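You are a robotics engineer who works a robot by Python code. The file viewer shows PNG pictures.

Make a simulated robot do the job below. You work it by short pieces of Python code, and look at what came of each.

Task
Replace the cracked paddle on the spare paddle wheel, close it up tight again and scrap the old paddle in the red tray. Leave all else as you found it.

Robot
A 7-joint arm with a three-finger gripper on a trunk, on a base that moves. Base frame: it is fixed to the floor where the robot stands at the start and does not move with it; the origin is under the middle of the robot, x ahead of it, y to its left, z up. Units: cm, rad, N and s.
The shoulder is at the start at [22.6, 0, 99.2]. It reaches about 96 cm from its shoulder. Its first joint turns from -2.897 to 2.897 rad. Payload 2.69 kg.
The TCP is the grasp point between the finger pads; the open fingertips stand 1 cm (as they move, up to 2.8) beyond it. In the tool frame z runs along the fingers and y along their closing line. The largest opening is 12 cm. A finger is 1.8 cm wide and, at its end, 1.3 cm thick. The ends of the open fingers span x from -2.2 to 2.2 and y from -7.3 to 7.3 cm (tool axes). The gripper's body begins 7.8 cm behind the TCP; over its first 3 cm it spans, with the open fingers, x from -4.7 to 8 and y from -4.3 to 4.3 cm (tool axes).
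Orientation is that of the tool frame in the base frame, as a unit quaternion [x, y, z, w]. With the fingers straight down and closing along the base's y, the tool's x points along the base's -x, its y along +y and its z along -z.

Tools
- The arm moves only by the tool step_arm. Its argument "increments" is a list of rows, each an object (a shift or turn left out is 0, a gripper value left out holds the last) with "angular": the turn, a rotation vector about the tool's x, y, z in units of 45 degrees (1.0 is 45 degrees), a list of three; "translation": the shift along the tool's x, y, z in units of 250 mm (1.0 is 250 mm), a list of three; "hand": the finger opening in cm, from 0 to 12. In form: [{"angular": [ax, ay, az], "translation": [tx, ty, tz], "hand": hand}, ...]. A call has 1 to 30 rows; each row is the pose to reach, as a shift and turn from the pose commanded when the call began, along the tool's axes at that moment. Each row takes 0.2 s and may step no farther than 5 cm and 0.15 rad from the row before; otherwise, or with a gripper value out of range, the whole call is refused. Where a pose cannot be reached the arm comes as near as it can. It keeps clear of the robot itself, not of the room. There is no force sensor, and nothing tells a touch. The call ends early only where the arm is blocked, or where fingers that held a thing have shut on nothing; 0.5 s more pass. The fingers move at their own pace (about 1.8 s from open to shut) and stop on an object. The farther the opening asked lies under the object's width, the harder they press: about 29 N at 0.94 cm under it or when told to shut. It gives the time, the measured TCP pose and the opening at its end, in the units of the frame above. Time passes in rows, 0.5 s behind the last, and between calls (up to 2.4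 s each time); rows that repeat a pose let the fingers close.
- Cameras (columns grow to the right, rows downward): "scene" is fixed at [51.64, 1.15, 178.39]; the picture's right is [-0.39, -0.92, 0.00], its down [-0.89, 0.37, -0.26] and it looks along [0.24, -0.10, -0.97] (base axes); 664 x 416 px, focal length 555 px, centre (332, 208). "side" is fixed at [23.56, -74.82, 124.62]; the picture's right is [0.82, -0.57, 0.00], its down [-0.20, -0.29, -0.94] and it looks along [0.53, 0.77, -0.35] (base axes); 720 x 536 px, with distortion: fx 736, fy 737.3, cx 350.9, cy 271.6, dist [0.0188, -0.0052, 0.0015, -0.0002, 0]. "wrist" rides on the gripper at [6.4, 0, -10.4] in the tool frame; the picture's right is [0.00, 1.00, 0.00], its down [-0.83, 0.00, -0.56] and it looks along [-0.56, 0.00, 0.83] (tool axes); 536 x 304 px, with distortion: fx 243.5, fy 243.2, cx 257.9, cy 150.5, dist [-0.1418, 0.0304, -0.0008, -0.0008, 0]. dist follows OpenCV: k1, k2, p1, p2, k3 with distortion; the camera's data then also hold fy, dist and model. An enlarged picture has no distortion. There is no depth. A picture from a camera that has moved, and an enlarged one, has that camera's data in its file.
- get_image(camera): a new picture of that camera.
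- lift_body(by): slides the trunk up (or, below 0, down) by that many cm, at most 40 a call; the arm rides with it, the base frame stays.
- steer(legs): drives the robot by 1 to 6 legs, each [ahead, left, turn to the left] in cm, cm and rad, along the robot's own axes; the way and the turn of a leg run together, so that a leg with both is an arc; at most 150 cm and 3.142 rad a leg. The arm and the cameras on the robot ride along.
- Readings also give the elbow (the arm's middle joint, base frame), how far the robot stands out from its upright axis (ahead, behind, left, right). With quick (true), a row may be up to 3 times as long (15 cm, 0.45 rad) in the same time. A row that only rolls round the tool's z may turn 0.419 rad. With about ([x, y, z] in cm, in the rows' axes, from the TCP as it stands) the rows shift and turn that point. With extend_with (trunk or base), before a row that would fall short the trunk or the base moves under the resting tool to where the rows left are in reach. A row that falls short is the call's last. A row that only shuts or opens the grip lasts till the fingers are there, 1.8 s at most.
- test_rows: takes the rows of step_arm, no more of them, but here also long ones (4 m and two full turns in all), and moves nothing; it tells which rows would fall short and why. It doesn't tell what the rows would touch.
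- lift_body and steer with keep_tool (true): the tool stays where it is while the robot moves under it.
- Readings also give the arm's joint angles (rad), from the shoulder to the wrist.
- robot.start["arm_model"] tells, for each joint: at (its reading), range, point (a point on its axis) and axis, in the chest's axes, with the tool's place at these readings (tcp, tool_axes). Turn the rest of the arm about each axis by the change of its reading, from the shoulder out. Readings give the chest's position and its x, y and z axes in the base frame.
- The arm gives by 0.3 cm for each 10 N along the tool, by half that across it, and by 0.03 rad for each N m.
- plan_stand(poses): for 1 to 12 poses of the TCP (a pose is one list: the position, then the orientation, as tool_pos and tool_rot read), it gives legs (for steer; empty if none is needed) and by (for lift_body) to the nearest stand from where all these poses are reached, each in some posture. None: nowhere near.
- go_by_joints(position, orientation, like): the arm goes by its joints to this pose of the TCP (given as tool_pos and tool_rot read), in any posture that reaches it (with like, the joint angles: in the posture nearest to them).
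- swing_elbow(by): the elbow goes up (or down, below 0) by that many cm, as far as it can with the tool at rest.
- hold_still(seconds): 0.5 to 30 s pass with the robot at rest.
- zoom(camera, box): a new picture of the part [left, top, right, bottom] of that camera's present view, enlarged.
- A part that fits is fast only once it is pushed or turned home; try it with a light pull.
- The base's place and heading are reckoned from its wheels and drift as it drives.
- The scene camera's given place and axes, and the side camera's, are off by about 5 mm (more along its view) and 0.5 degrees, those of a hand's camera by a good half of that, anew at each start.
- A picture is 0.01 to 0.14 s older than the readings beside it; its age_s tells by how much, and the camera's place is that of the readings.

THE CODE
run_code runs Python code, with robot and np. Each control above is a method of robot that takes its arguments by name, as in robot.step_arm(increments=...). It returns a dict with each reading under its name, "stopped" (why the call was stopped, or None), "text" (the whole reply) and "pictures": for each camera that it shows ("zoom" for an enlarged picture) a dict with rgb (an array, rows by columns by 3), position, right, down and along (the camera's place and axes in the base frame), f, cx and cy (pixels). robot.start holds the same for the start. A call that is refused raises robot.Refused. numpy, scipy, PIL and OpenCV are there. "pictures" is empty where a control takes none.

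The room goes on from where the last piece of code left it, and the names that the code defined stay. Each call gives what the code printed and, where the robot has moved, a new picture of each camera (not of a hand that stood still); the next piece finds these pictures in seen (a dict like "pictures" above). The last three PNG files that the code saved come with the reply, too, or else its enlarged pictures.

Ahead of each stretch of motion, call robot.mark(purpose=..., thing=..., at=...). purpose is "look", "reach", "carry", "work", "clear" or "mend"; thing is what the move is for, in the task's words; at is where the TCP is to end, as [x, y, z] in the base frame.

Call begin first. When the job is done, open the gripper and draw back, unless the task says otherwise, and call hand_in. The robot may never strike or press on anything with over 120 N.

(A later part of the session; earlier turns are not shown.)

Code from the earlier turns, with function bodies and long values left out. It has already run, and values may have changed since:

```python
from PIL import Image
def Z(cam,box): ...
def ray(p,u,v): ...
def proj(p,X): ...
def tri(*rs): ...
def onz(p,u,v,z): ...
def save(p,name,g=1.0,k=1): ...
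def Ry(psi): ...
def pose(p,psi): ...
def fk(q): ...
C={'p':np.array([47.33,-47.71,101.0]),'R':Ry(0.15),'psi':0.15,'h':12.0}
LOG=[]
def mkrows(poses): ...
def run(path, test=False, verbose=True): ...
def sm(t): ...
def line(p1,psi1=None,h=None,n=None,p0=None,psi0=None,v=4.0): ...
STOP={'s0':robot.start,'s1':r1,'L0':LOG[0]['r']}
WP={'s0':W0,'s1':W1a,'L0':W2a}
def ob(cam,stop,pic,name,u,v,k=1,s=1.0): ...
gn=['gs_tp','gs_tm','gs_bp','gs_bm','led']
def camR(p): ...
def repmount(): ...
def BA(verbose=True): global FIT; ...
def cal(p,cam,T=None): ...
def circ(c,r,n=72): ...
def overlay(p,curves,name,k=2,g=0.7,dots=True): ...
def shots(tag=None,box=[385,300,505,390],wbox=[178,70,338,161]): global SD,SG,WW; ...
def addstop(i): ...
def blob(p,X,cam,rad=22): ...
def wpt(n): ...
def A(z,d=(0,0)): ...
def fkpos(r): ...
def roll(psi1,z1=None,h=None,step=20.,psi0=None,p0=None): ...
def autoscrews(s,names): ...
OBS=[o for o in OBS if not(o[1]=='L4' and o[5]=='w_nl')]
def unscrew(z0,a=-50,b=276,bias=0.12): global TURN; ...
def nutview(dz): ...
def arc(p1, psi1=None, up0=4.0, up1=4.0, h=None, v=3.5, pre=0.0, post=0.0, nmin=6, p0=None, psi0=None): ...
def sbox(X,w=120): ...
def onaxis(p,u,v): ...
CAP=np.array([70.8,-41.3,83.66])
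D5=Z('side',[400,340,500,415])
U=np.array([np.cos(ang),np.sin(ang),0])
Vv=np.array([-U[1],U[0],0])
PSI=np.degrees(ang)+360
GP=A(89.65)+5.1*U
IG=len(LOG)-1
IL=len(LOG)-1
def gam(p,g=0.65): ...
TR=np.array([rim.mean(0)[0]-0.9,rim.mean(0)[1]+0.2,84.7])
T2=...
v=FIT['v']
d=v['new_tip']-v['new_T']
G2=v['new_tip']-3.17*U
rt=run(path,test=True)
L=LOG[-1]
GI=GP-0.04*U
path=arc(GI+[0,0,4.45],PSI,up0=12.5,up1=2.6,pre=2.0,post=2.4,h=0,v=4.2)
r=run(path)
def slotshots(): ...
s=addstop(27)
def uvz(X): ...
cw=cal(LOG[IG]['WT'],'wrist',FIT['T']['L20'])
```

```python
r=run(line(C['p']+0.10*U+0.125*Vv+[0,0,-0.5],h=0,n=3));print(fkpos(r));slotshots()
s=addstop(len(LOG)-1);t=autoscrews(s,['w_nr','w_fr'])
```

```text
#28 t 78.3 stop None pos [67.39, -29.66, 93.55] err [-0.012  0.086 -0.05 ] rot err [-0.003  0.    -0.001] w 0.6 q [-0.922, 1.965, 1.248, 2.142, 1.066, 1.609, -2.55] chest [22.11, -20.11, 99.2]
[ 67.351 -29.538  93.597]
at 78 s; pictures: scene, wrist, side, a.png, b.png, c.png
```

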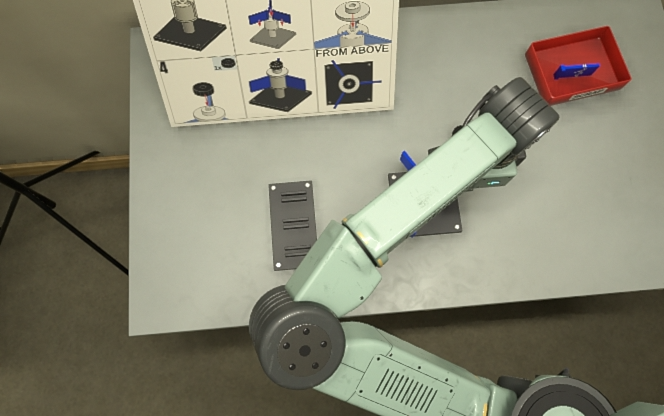

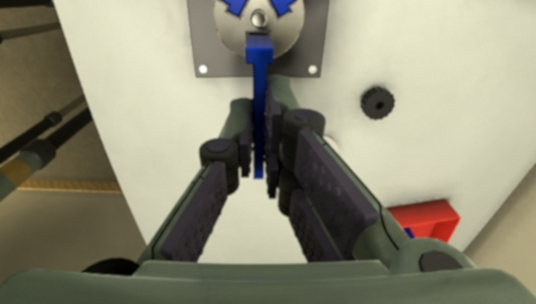

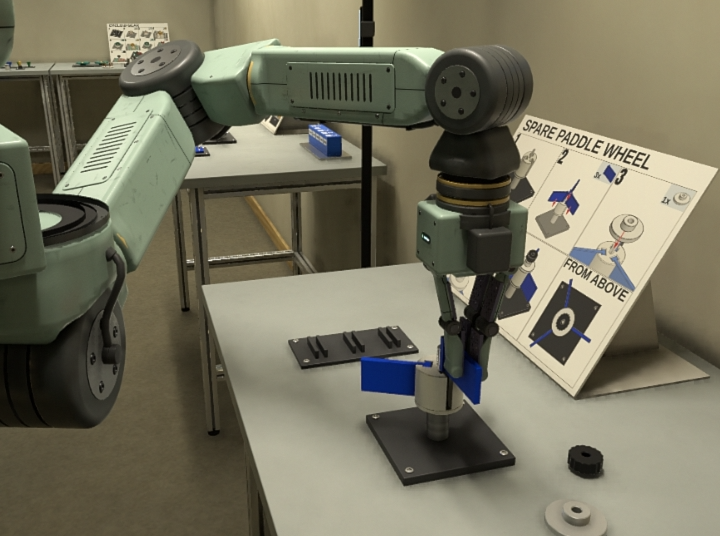

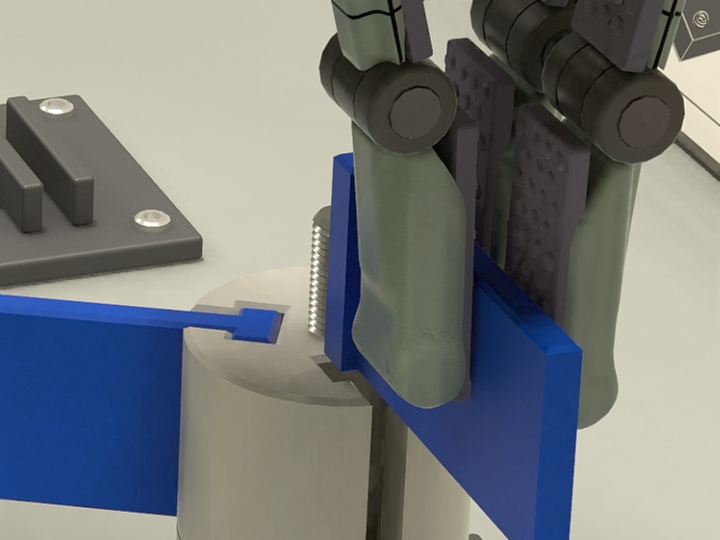

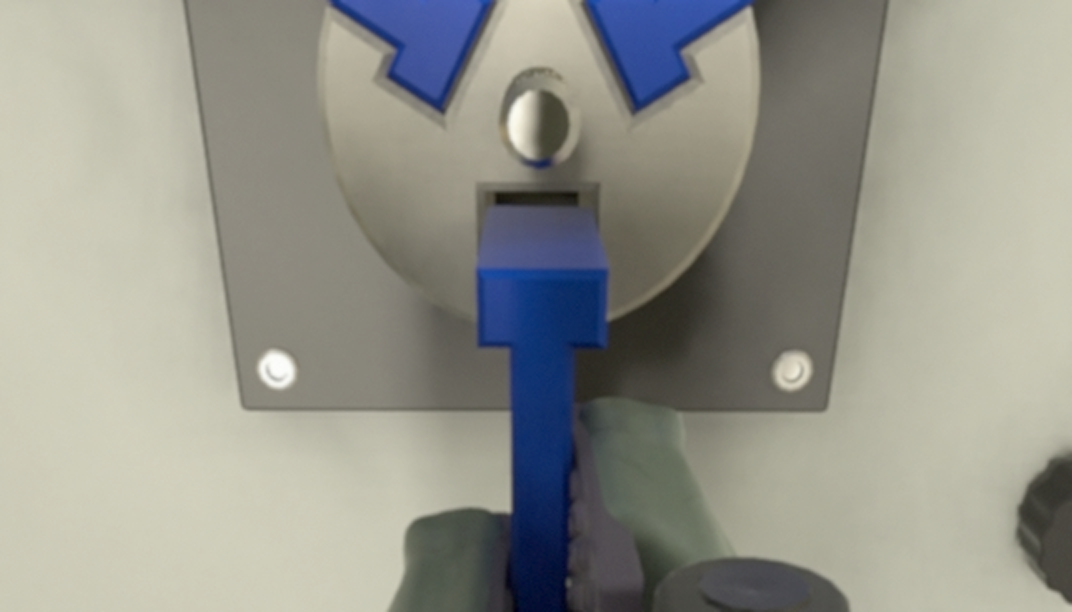

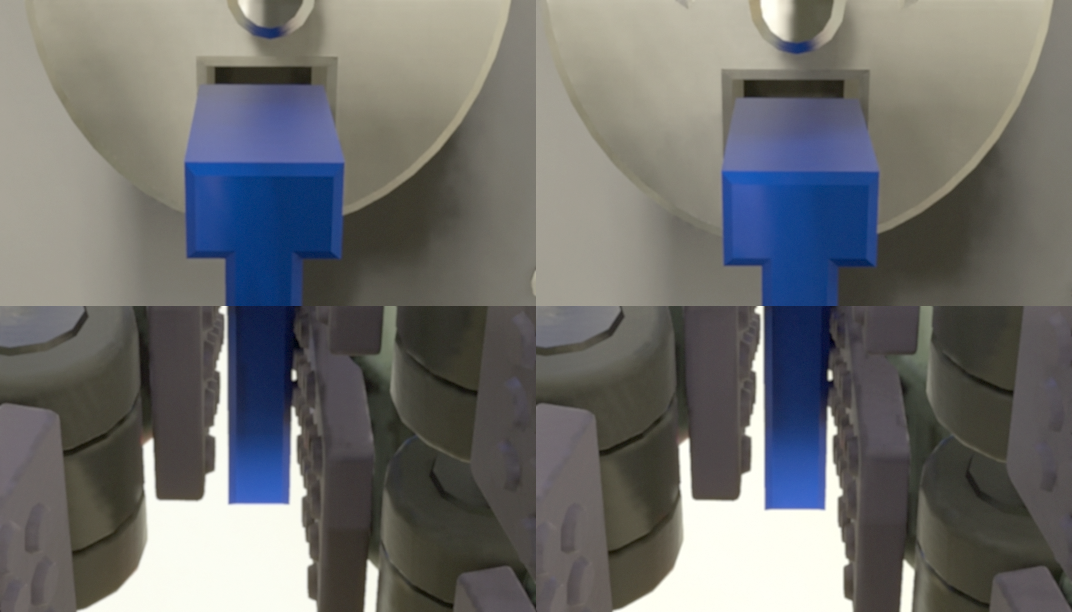

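```python
robot.mark(purpose='work',thing='new paddle: slide it down into the slot',at=list(GI))
p0=C['p']-0.065*U-0.02*Vv
r=run([(p0+[0,0,-dz],PSI,0) for dz in (0.06,0.2,0.45,0.7)]);print(fkpos(r));slotshots()
```

```text
#29 t 79.3 stop None pos [67.44, -29.62, 93.28] err [0.037 0.058 0.38 ] rot err [ 0.004 -0.002 -0.004] w 0.6 q [-0.92, 1.967, 1.257, 2.145, 1.075, 1.604, -2.553] chest [22.07, -20.11, 99.23]
[ 67.439 -29.509  93.349]
at 79 s; pictures: scene, wrist, side, a.png, b.png, c.png
```

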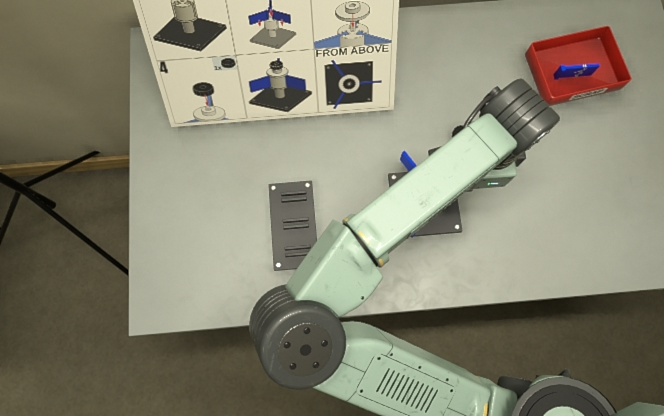

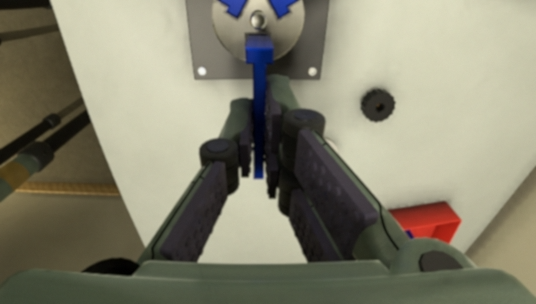

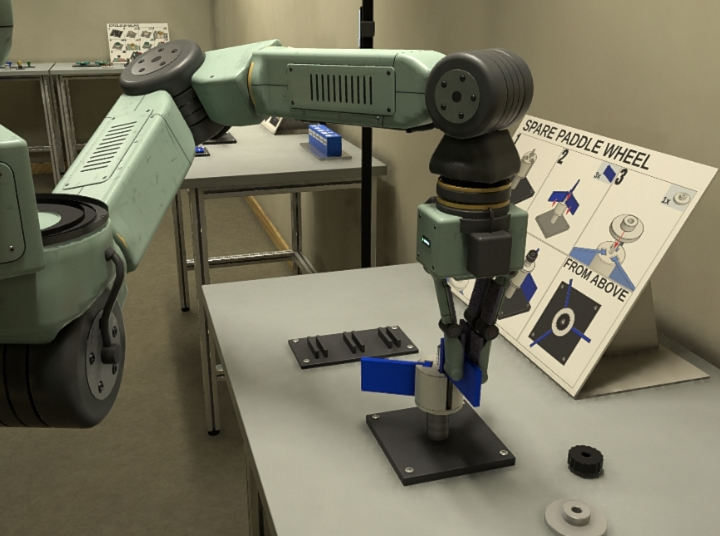

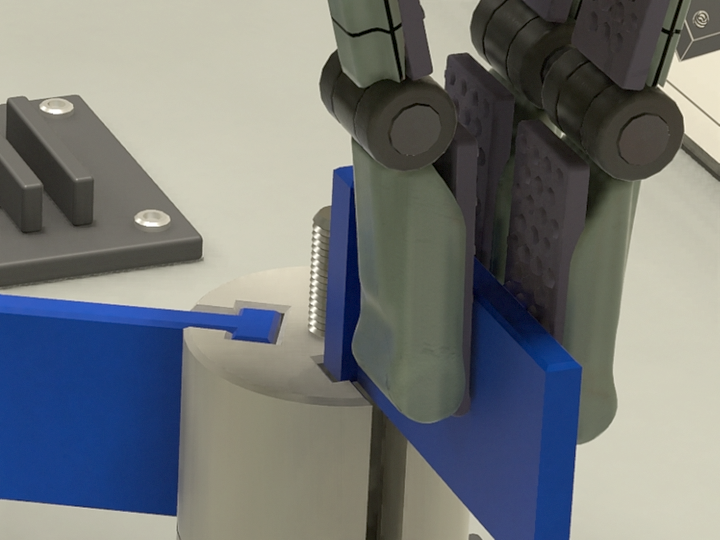

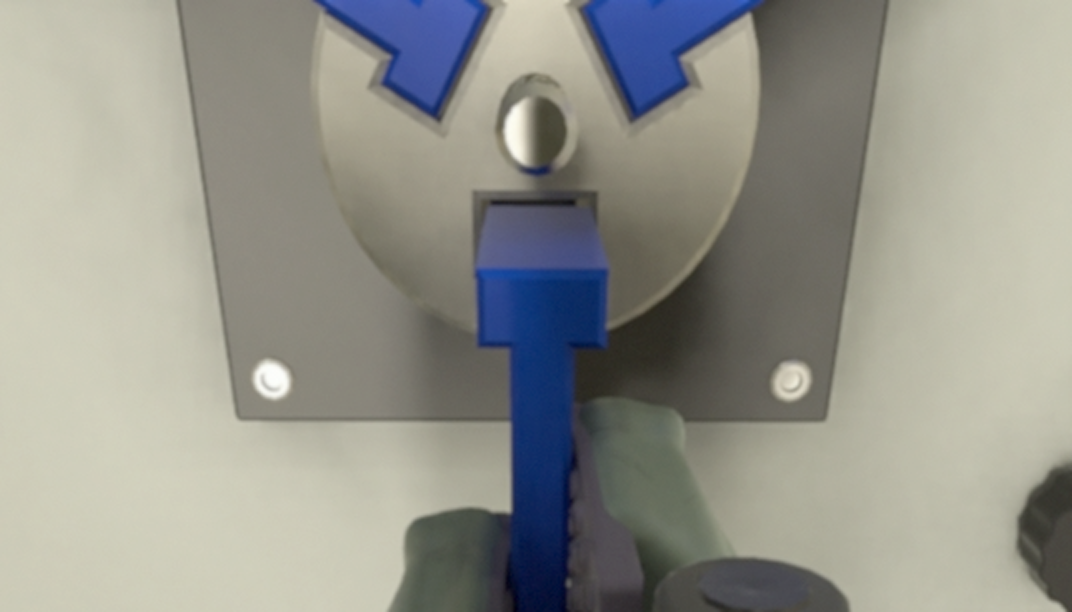

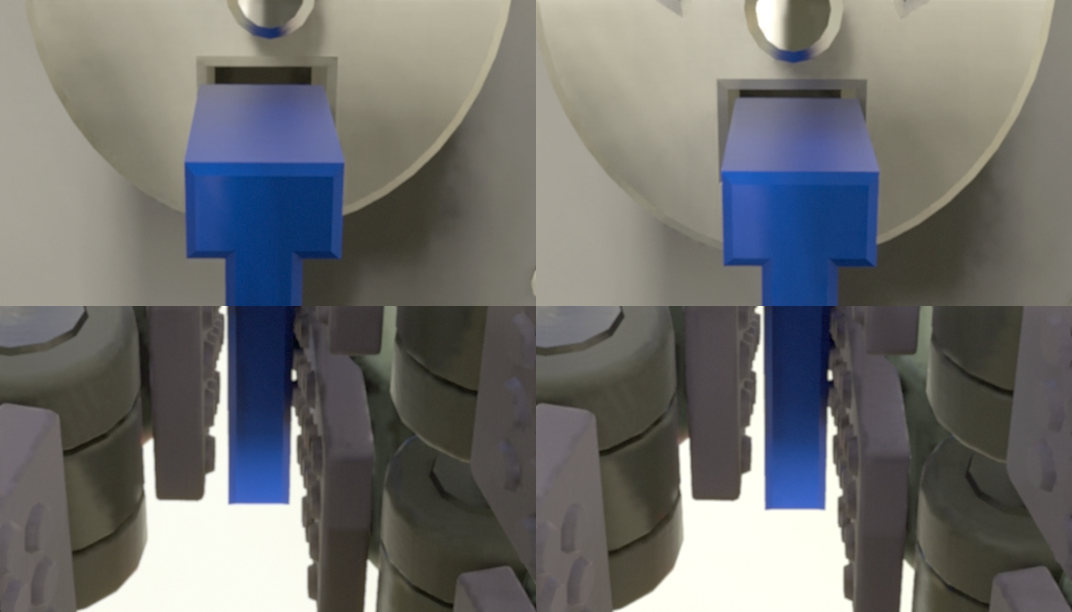

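```python
p0=C['p'].copy();d=-0.035*U-0.08*Vv
r=run([(p0+0.5*d+[0,0,0.25],PSI,0),(p0+d+[0,0,0.3],PSI,0),(p0+d+[0,0,0.2],PSI,0),(p0+d+[0,0,0.02],PSI,0)]);print(fkpos(r));slotshots()
```

```text
#30 t 80.4 stop None pos [67.26, -29.54, 92.92] err [-0.077  0.08   0.   ] rot err [-0.003  0.    -0.001] w 0.6 q [-0.923, 1.962, 1.26, 2.149, 1.077, 1.599, -2.552] chest [22.14, -20.16, 99.16]
[ 67.462 -29.533  93.012]
at 80 s; pictures: scene, wrist, side, a.png, b.png, c.png
```

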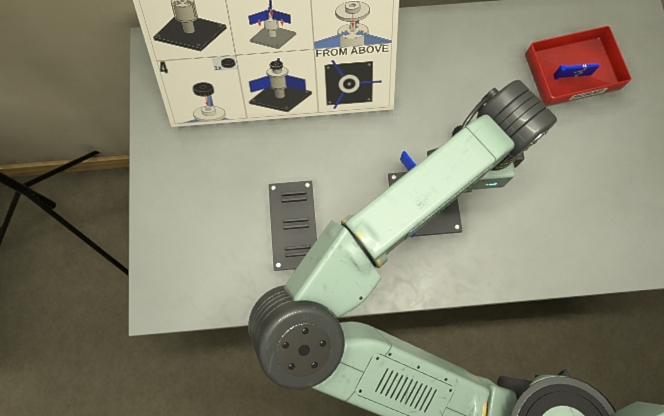

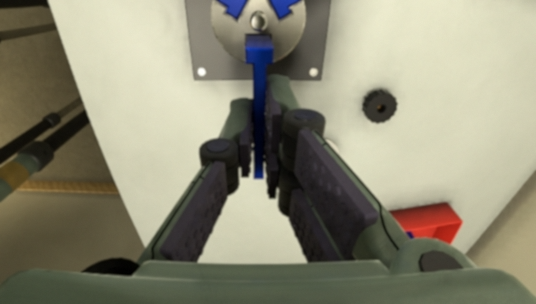

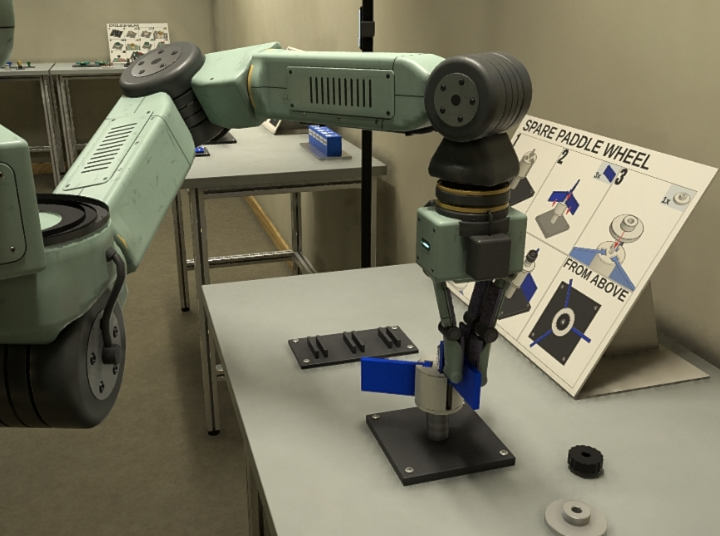

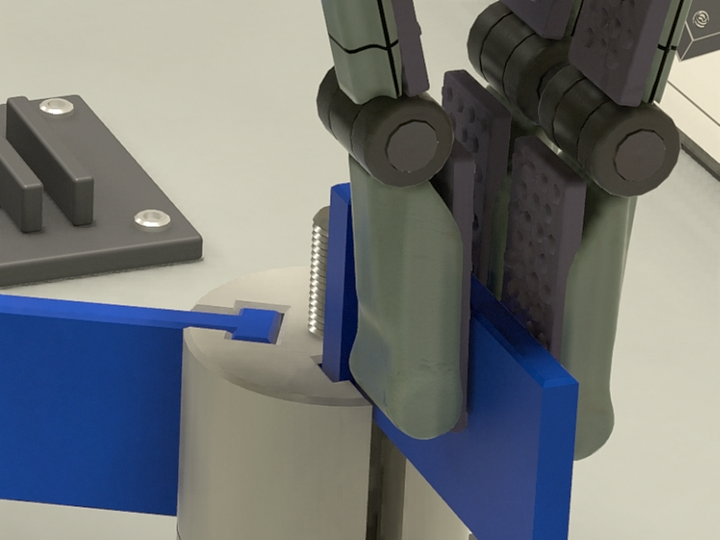

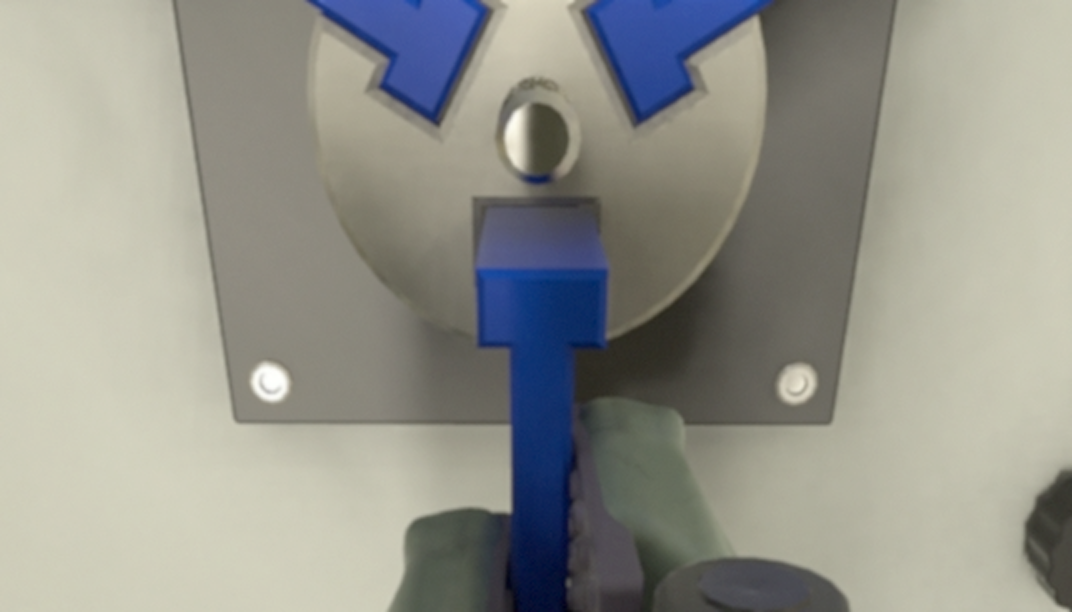

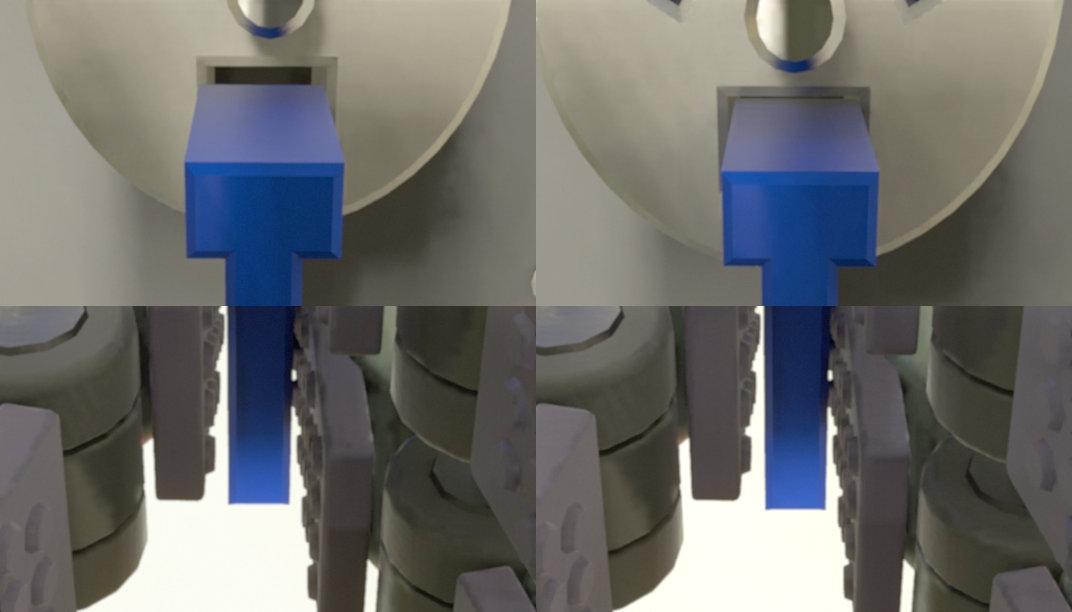

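```python
p1=C['p']-0.03*Vv+0.01*U;p1[2]=89.42
r=run(line(p1,h=0,n=8));print(fkpos(r))
shots(box=[385,340,505,430],wbox=[153,0,363,120])
L=LOG[-1];L['WT']=Z('wrist',[215,20,305,71]);L['WE']=Z('wrist',[215,145,305,196])
Image.fromarray(np.vstack([np.hstack([gam(LOG[i][k]) for i in (IG,-1)]) for k in ('WT','WE')])).save('c.png')
Image.fromarray(np.hstack([gam(LOG[i]['SD']) for i in (IG,-1)])).save('a.png')
```

```text
#31 t 82.1 stop None pos [67.4, -29.64, 89.65] err [ 0.095 -0.019  0.23 ] rot err [ 0.001 -0.002 -0.001] w 0.6 q [-0.92, 1.936, 1.332, 2.196, 1.141, 1.543, -2.571] chest [22.11, -20.15, 99.19]
[ 67.376 -29.497  89.688]
at 82 s; pictures: scene, wrist, side, b.png, c.png, a.png
```

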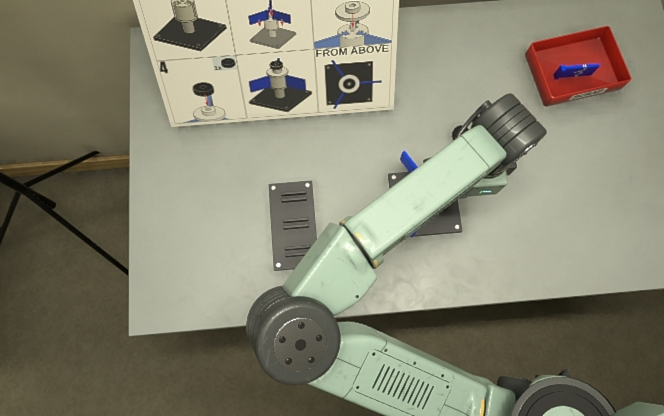

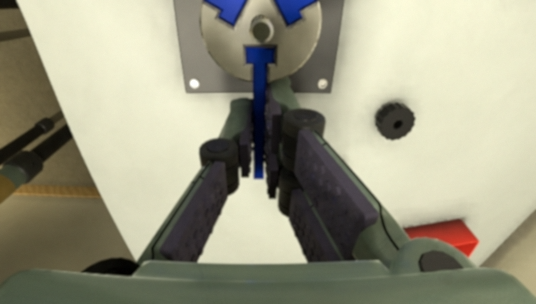

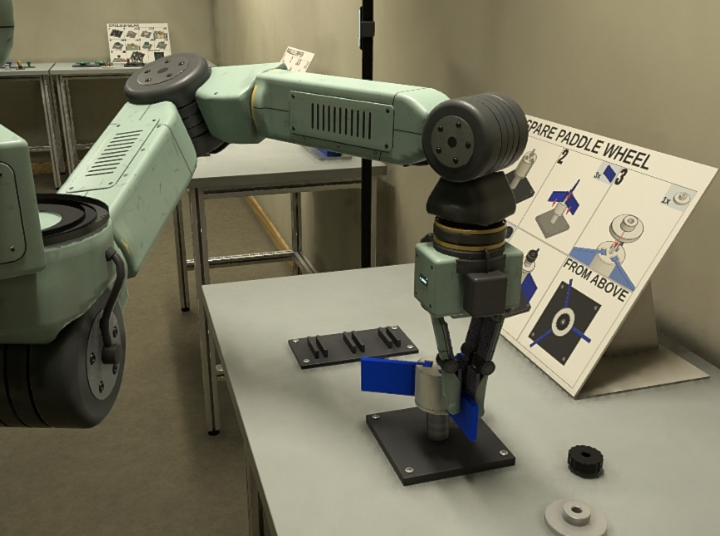

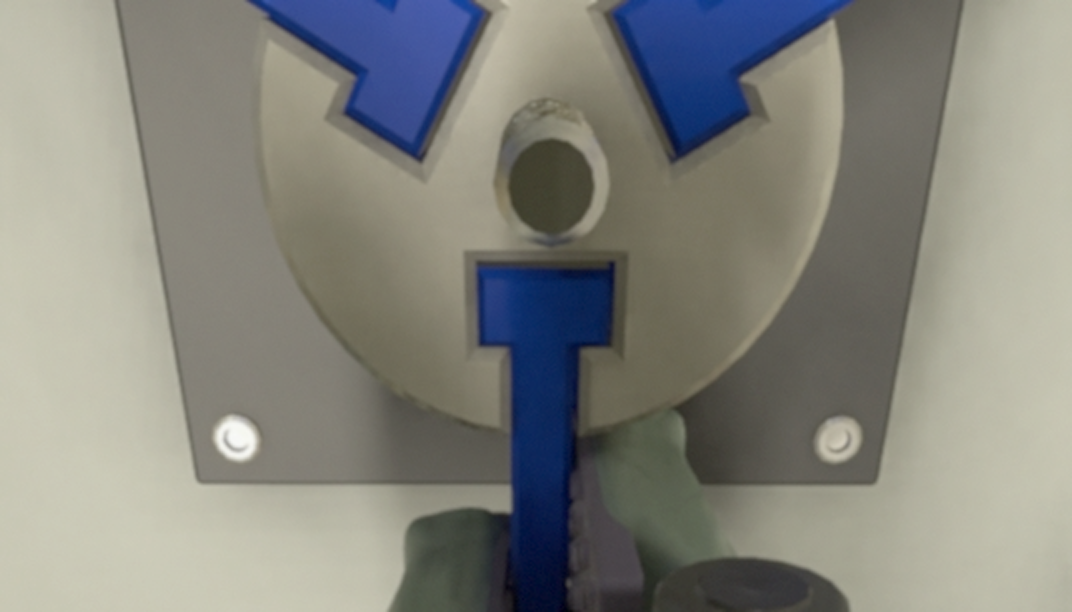

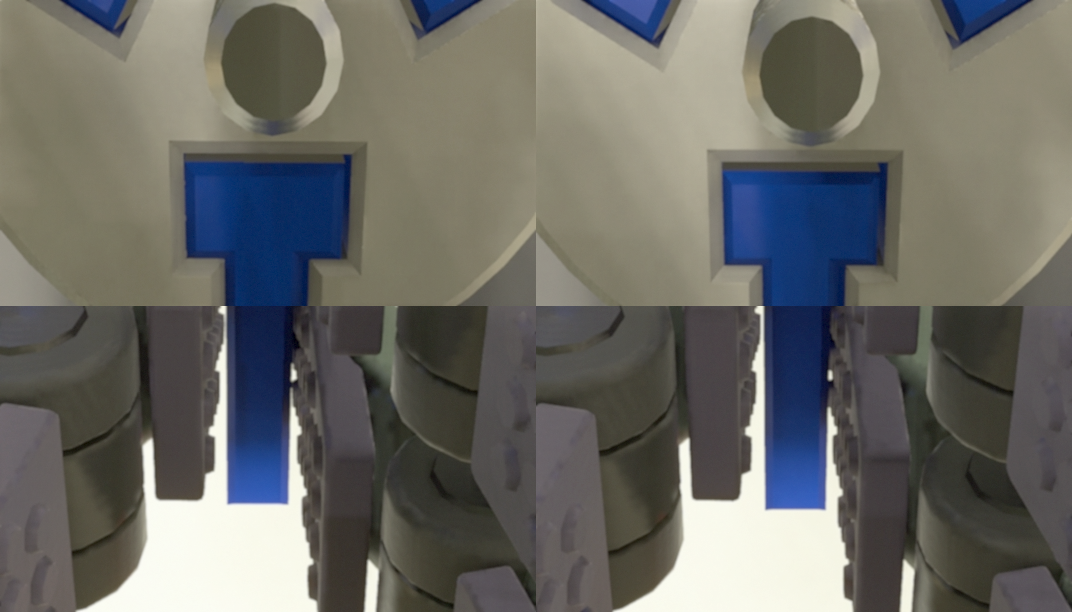

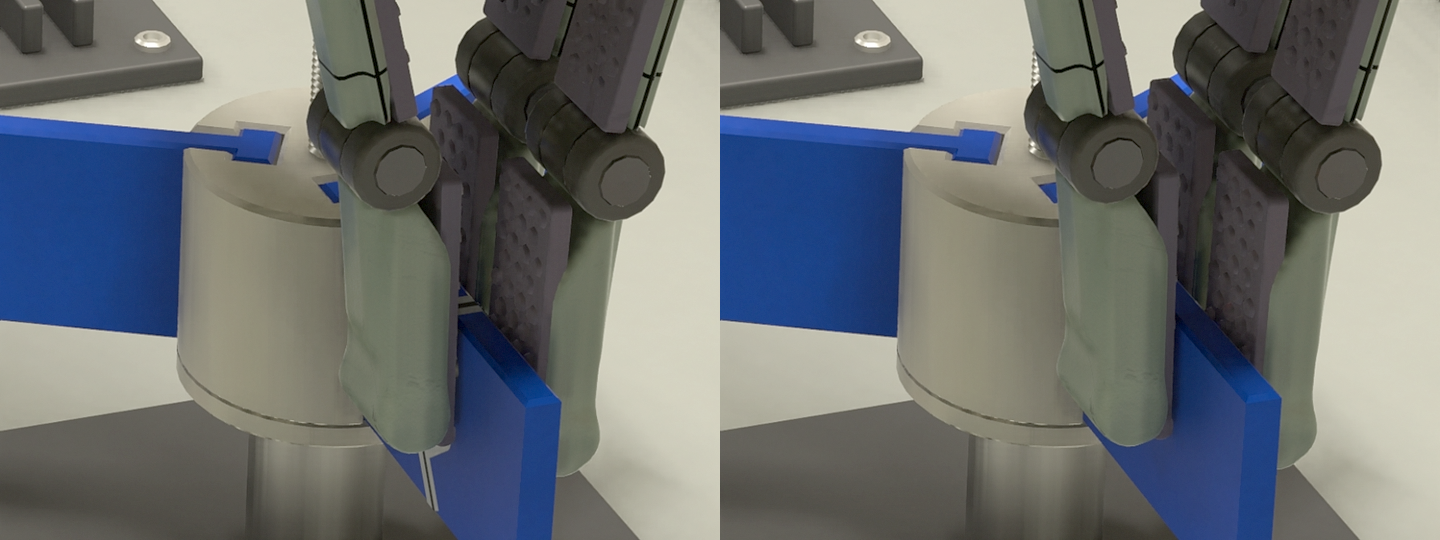

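```python
robot.mark(purpose='clear',thing='new paddle',at=list(C['p']))
run([(C['p'].copy(),PSI,2.4)])
CP=np.array([70.76,-41.47,83.62])
robot.mark(purpose='reach',thing='cap on the table',at=list(CP))
path=arc(CP,PSI,up0=3,up1=11,pre=2.8,post=1.5,h=2.4)
path=[(p,s,2.4 if i<3 else 3.8) for i,(p,s,h) in enumerate(path)]
for p in path: print(p[0],round(p[1],1))
r=run(path);print(fkpos(r));shots(box=sbox(CAP-[0,0,2.5]))
D9=Z('side',[400,340,500,415]);Image.fromarray(np.hstack([gam(D5,.8),gam(D9,.8)])).save('c.png')
```

```text
#32 t 82.9 stop None pos [67.27, -29.64, 89.3] err [-0.035 -0.019 -0.12 ] rot err [ 0.002 -0.003 -0.001] w 2.4 q [-0.916, 1.934, 1.337, 2.201, 1.147, 1.538, -2.574] chest [22.13, -20.18, 99.17]
[ 67.305 -29.621  89.675] 252.3
[ 67.305 -29.621  90.44 ] 252.3
[ 67.305 -29.621  91.801] 252.3
[ 67.796 -31.302  93.869] 252.3
[ 68.738 -34.533  94.119] 252.3
[ 69.636 -37.613  93.057] 252.3
[ 70.329 -39.993  90.77 ] 252.3
[ 70.691 -41.233  87.648] 252.3
[ 70.76  -41.47   85.032] 252.3
[ 70.76  -41.47   84.181] 252.3
[ 70.76  -41.47   83.756] 252.3
[ 70.76 -41.47  83.62] 252.3
#33 t 85.8 stop None pos [70.71, -41.49, 83.66] err [-0.05 -0.02  0.04] rot err [ 0.002 -0.003 -0.001] w 3.81 q [-0.513, 1.854, 1.538, 1.998, 1.302, 1.487, -2.735] chest [22.04, -20.17, 99.2]
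[ 70.713 -41.488  83.621]
at 86 s; pictures: scene, wrist, side, a.png, b.png, c.png
```

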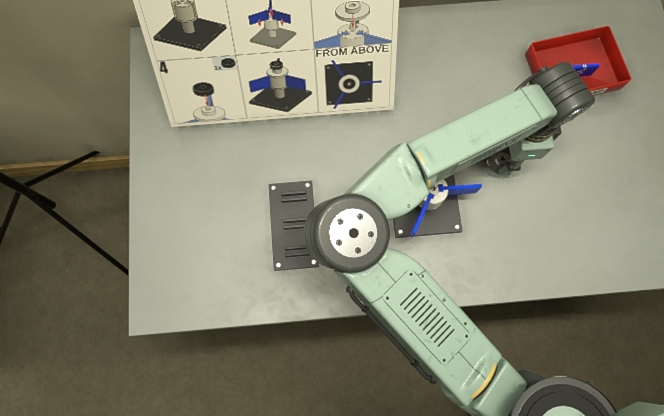

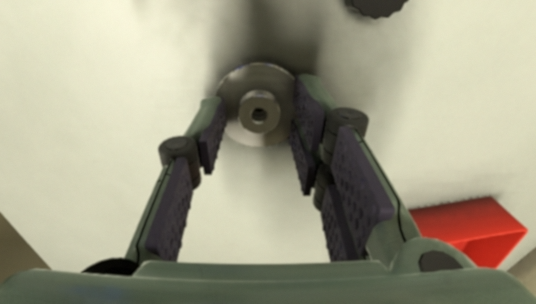

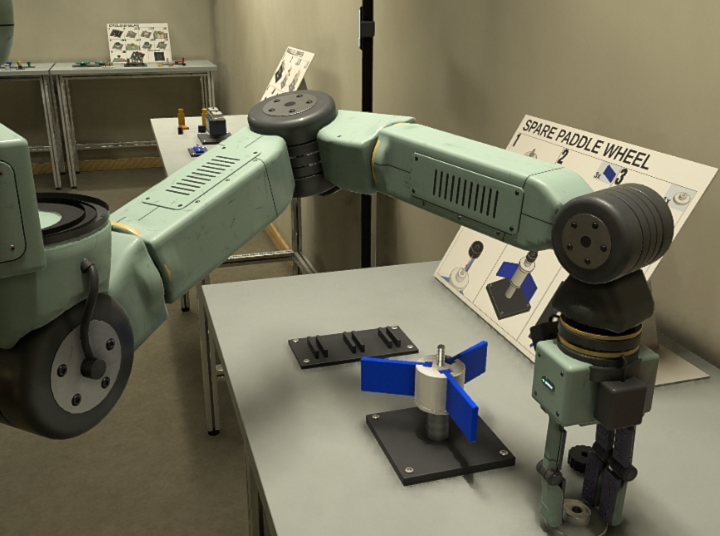

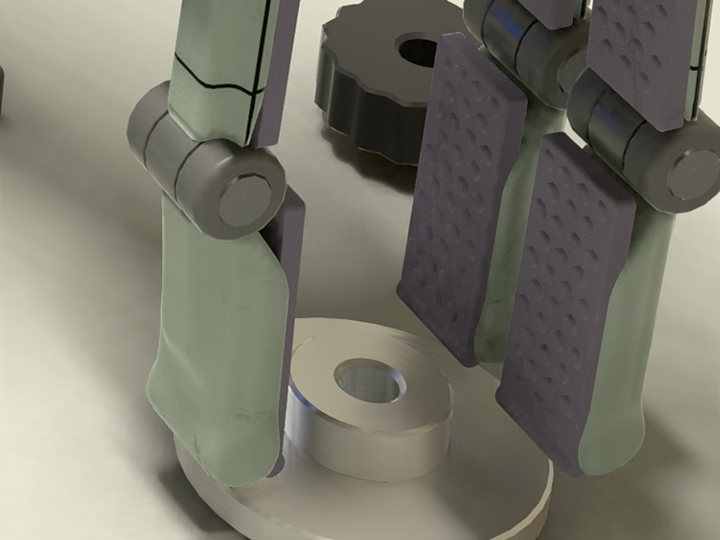

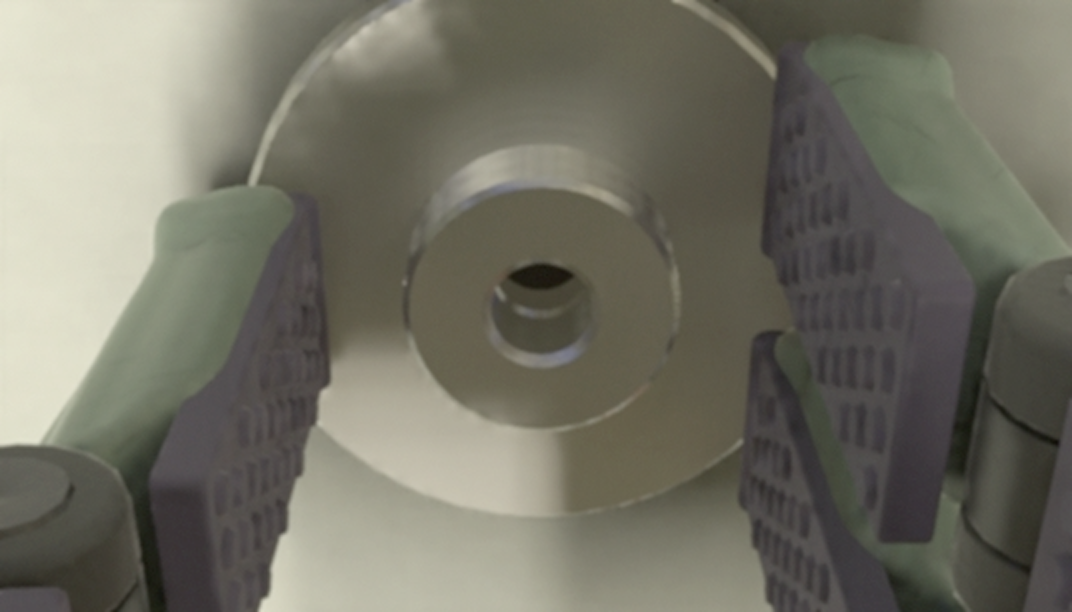

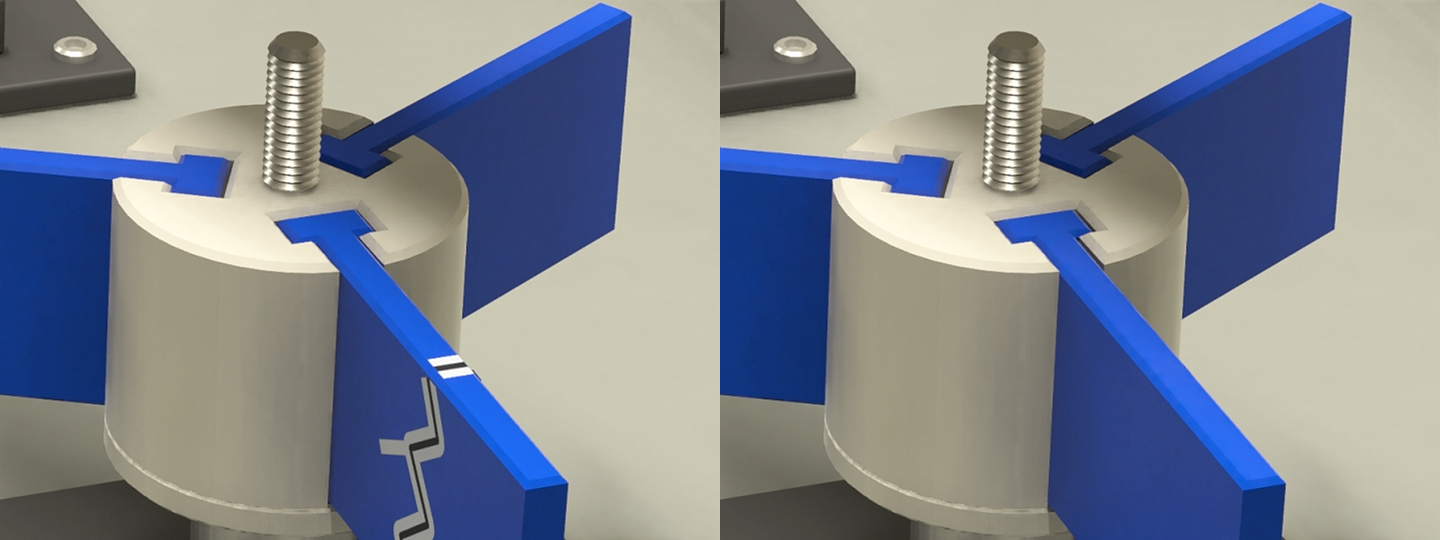

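```python
r=run([(CP,PSI,0)]);assert 2.0<r['gripper_width']<2.6
robot.mark(purpose='carry',thing='cap back onto the stud',at=list(A(92.8)))
path=arc(A(95.45)+0.06*U,PSI,up0=13,up1=2.8,pre=1.5,post=0.4,h=0)
for p in path: print(p[0],round(p[1],1))
r=run(path);print(fkpos(r));shots()
i=len(LOG)-1;s=addstop(i);t=autoscrews(s,['w_nr','w_fl'])
LOG[i]['SG']=Z('side',[390,160,510,250]);LOG[i]['WB']=Z('wrist',[130,0,400,153]);save(LOG[i]['SG'],'c.png')
Image.fromarray(np.hstack([gam(LOG[j]['SD']) for j in (17,-1)])).save('a.png')
```

```text
#34 t 86.7 stop None pos [70.7, -41.5, 83.65] err [-0.06 -0.03  0.03] rot err [ 0.002 -0.003 -0.001] w 2.24 q [-0.513, 1.854, 1.538, 1.998, 1.302, 1.487, -2.735] chest [22.05, -20.17, 99.19]
[ 70.76  -41.47   83.881] 252.3
[ 70.76  -41.47   84.663] 252.3
[ 70.746 -41.349  86.98 ] 252.3
[ 70.635 -40.393  90.306] 252.3
[ 70.409 -38.441  93.153] 252.3
[ 70.094 -35.715  95.265] 252.3
[ 69.726 -32.538  96.606] 252.3
[ 69.333 -29.144  97.202] 252.3
[ 69.016 -26.398  97.017] 252.3
[ 68.846 -24.935  96.183] 252.3
[ 68.837 -24.85   95.589] 252.3
[ 68.837 -24.85   95.45 ] 252.3
#35 t 89.6 stop None pos [69.07, -24.82, 95.5] err [0.233 0.03  0.05 ] rot err [ 0.004  0.001 -0.004] w 2.24 q [-1.002, 1.883, 1.176, 2.093, 1.098, 1.738, -2.449] chest [22.05, -20.18, 99.15]
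[ 68.921 -24.797  95.426]
at 90 s; pictures: scene, wrist, side, b.png, c.png, a.png
```

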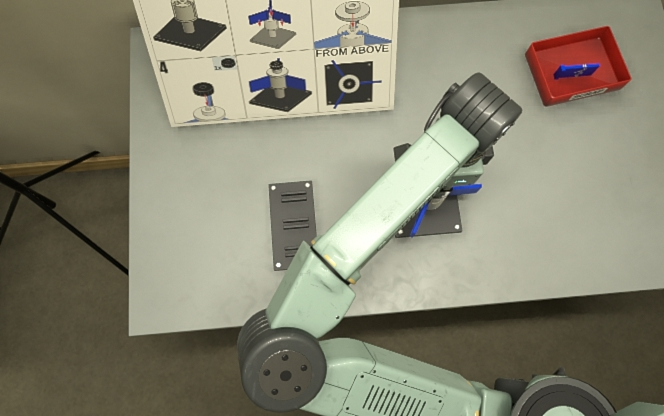

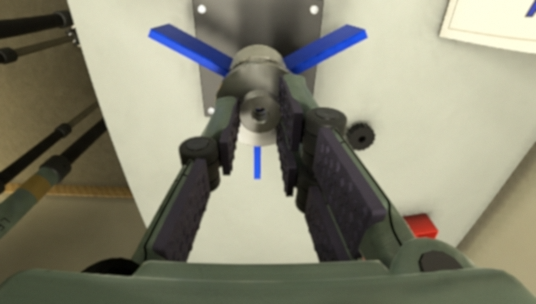

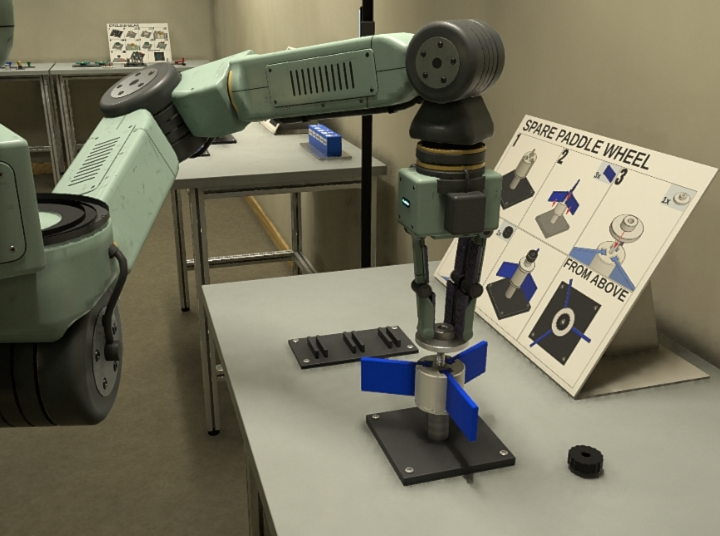

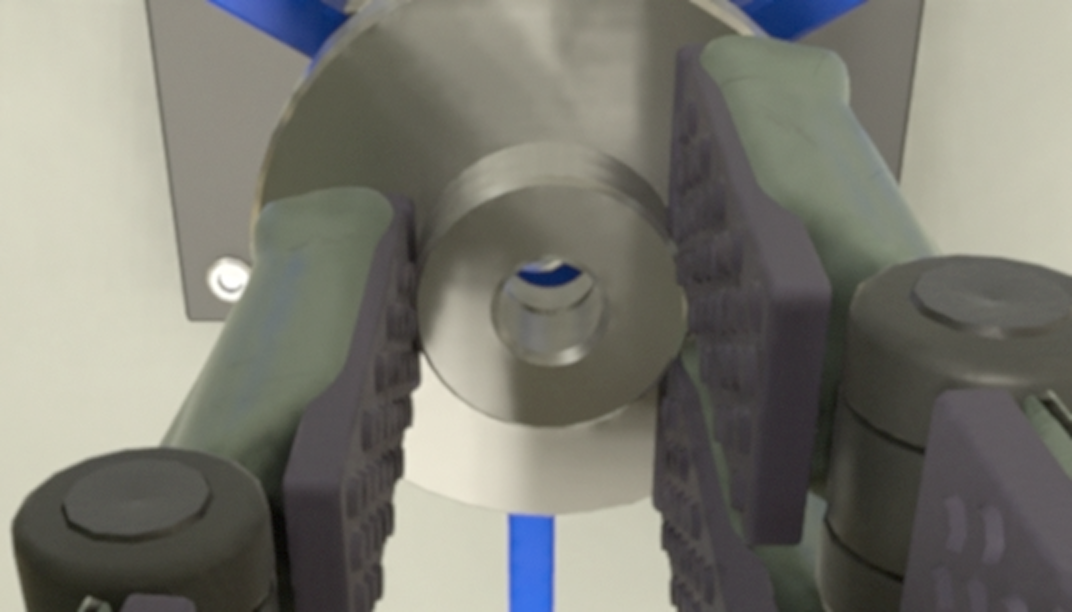

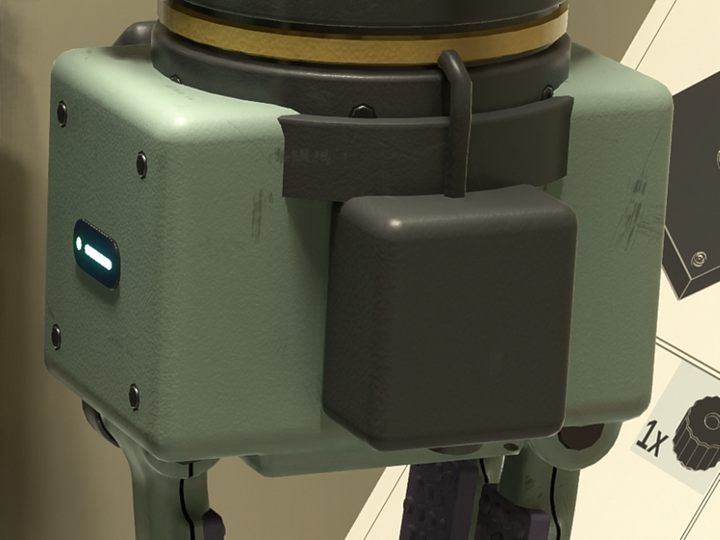

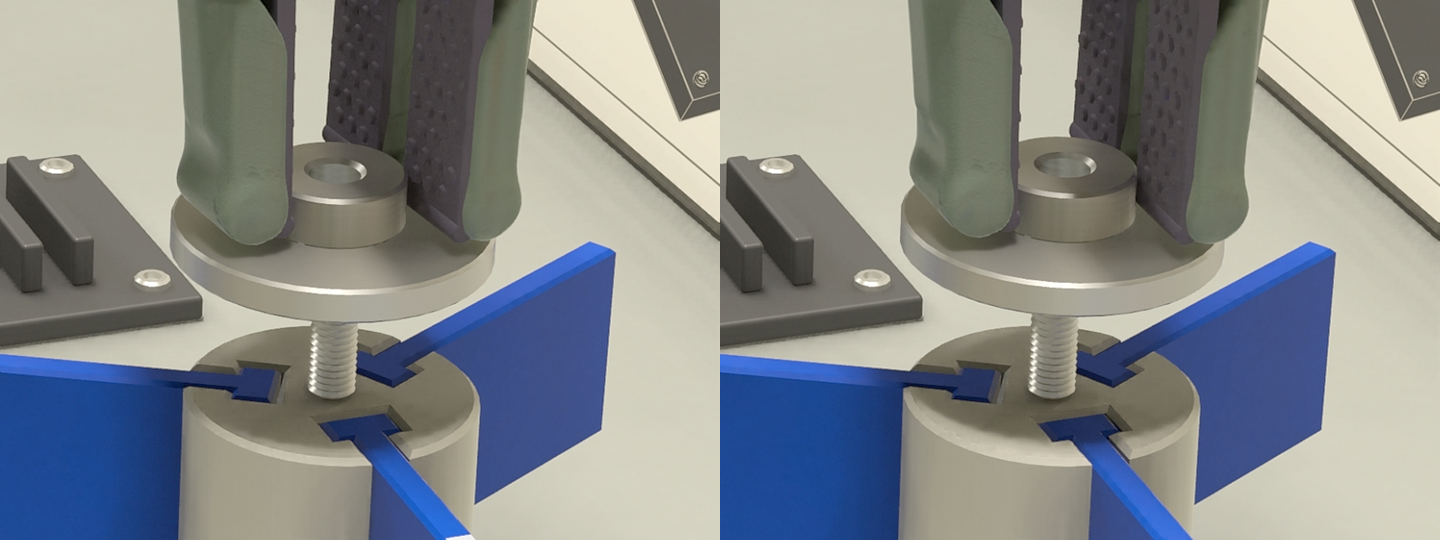

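```python
OBS=[o for o in OBS if not(o[1]=='L35' and o[5]=='w_nr')]
ob('wrist','L35',WW,'w_nr',231,279,2);t=autoscrews('L35',['w_nl'])
for n,(u,v) in zip(gn,[(62.5,114),(142,164.5),(56.5,336.5),(135,397),(79,243.5)]): ob('side','L35',LOG[35]['SG'],n,u,v)
BA(False);T=FIT['T']['L35']
X,e=tri(ray(cal(WW,'wrist',T),551/2,311/2),ray(cal(SD,'side'),1065.5-720,166))
print(T[0],X,e,FIT['v']['stud'],FIT['v']['wheel'],'in tool',T[1].T@(X-T[0]),T[1][:,2])
CAPT=T[1].T@(X-T[0])
```

```text
[ 68.932 -24.772  95.504] [ 69.034 -24.728  93.283] [np.float64(0.0061016904250578595), np.float64(0.006101690425074024)] [ 68.878 -24.802  91.402] [ 68.879 -24.788  81.154 -17.798   5.11   92.333] in tool [0.069 0.089 2.222] [-0.001  0.003 -1.   ]
at 90 s; pictures: 231_zoom.png
```

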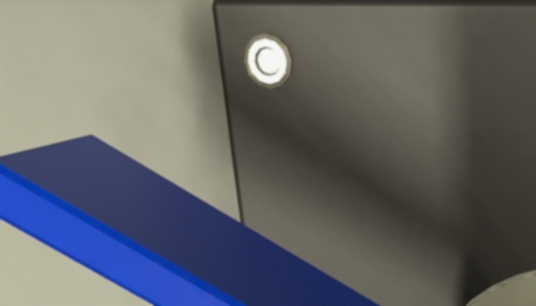

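```python
p0=C['p'].copy();d=np.array([-0.15,-0.07,0])
r=run([(p0+0.7*d+[0,0,-0.1],PSI,0),(p0+d+[0,0,-0.3],PSI,0),(p0+d+[0,0,-0.5],PSI,0),(p0+d+[0,0,-0.7],PSI,0),(p0+d+[0,0,-0.85],PSI,0)]);print(fkpos(r));shots()
i=len(LOG)-1;s=addstop(i);t=autoscrews(s,['w_nl','w_fl'])
LOG[i]['SG']=Z('side',[390,160,510,250]);save(LOG[i]['SG'],'c.png')
st=FIT['v']['stud']
overlay(cal(SD,'side'),[circ([st[0],st[1],93.283-.85],0.52,36),circ([st[0],st[1],93.283-.85-1.4],2.7)],'a.png')
```

```text
#36 t 90.8 stop None pos [68.84, -25.0, 94.52] err [ 0.153 -0.08  -0.08 ] rot err [ 0.004  0.001 -0.004] w 2.24 q [-1.004, 1.874, 1.192, 2.112, 1.112, 1.721, -2.457] chest [22.05, -20.17, 99.15]
[ 68.788 -24.907  94.484]
at 91 s; pictures: scene, wrist, side, b.png, c.png, a.png
```

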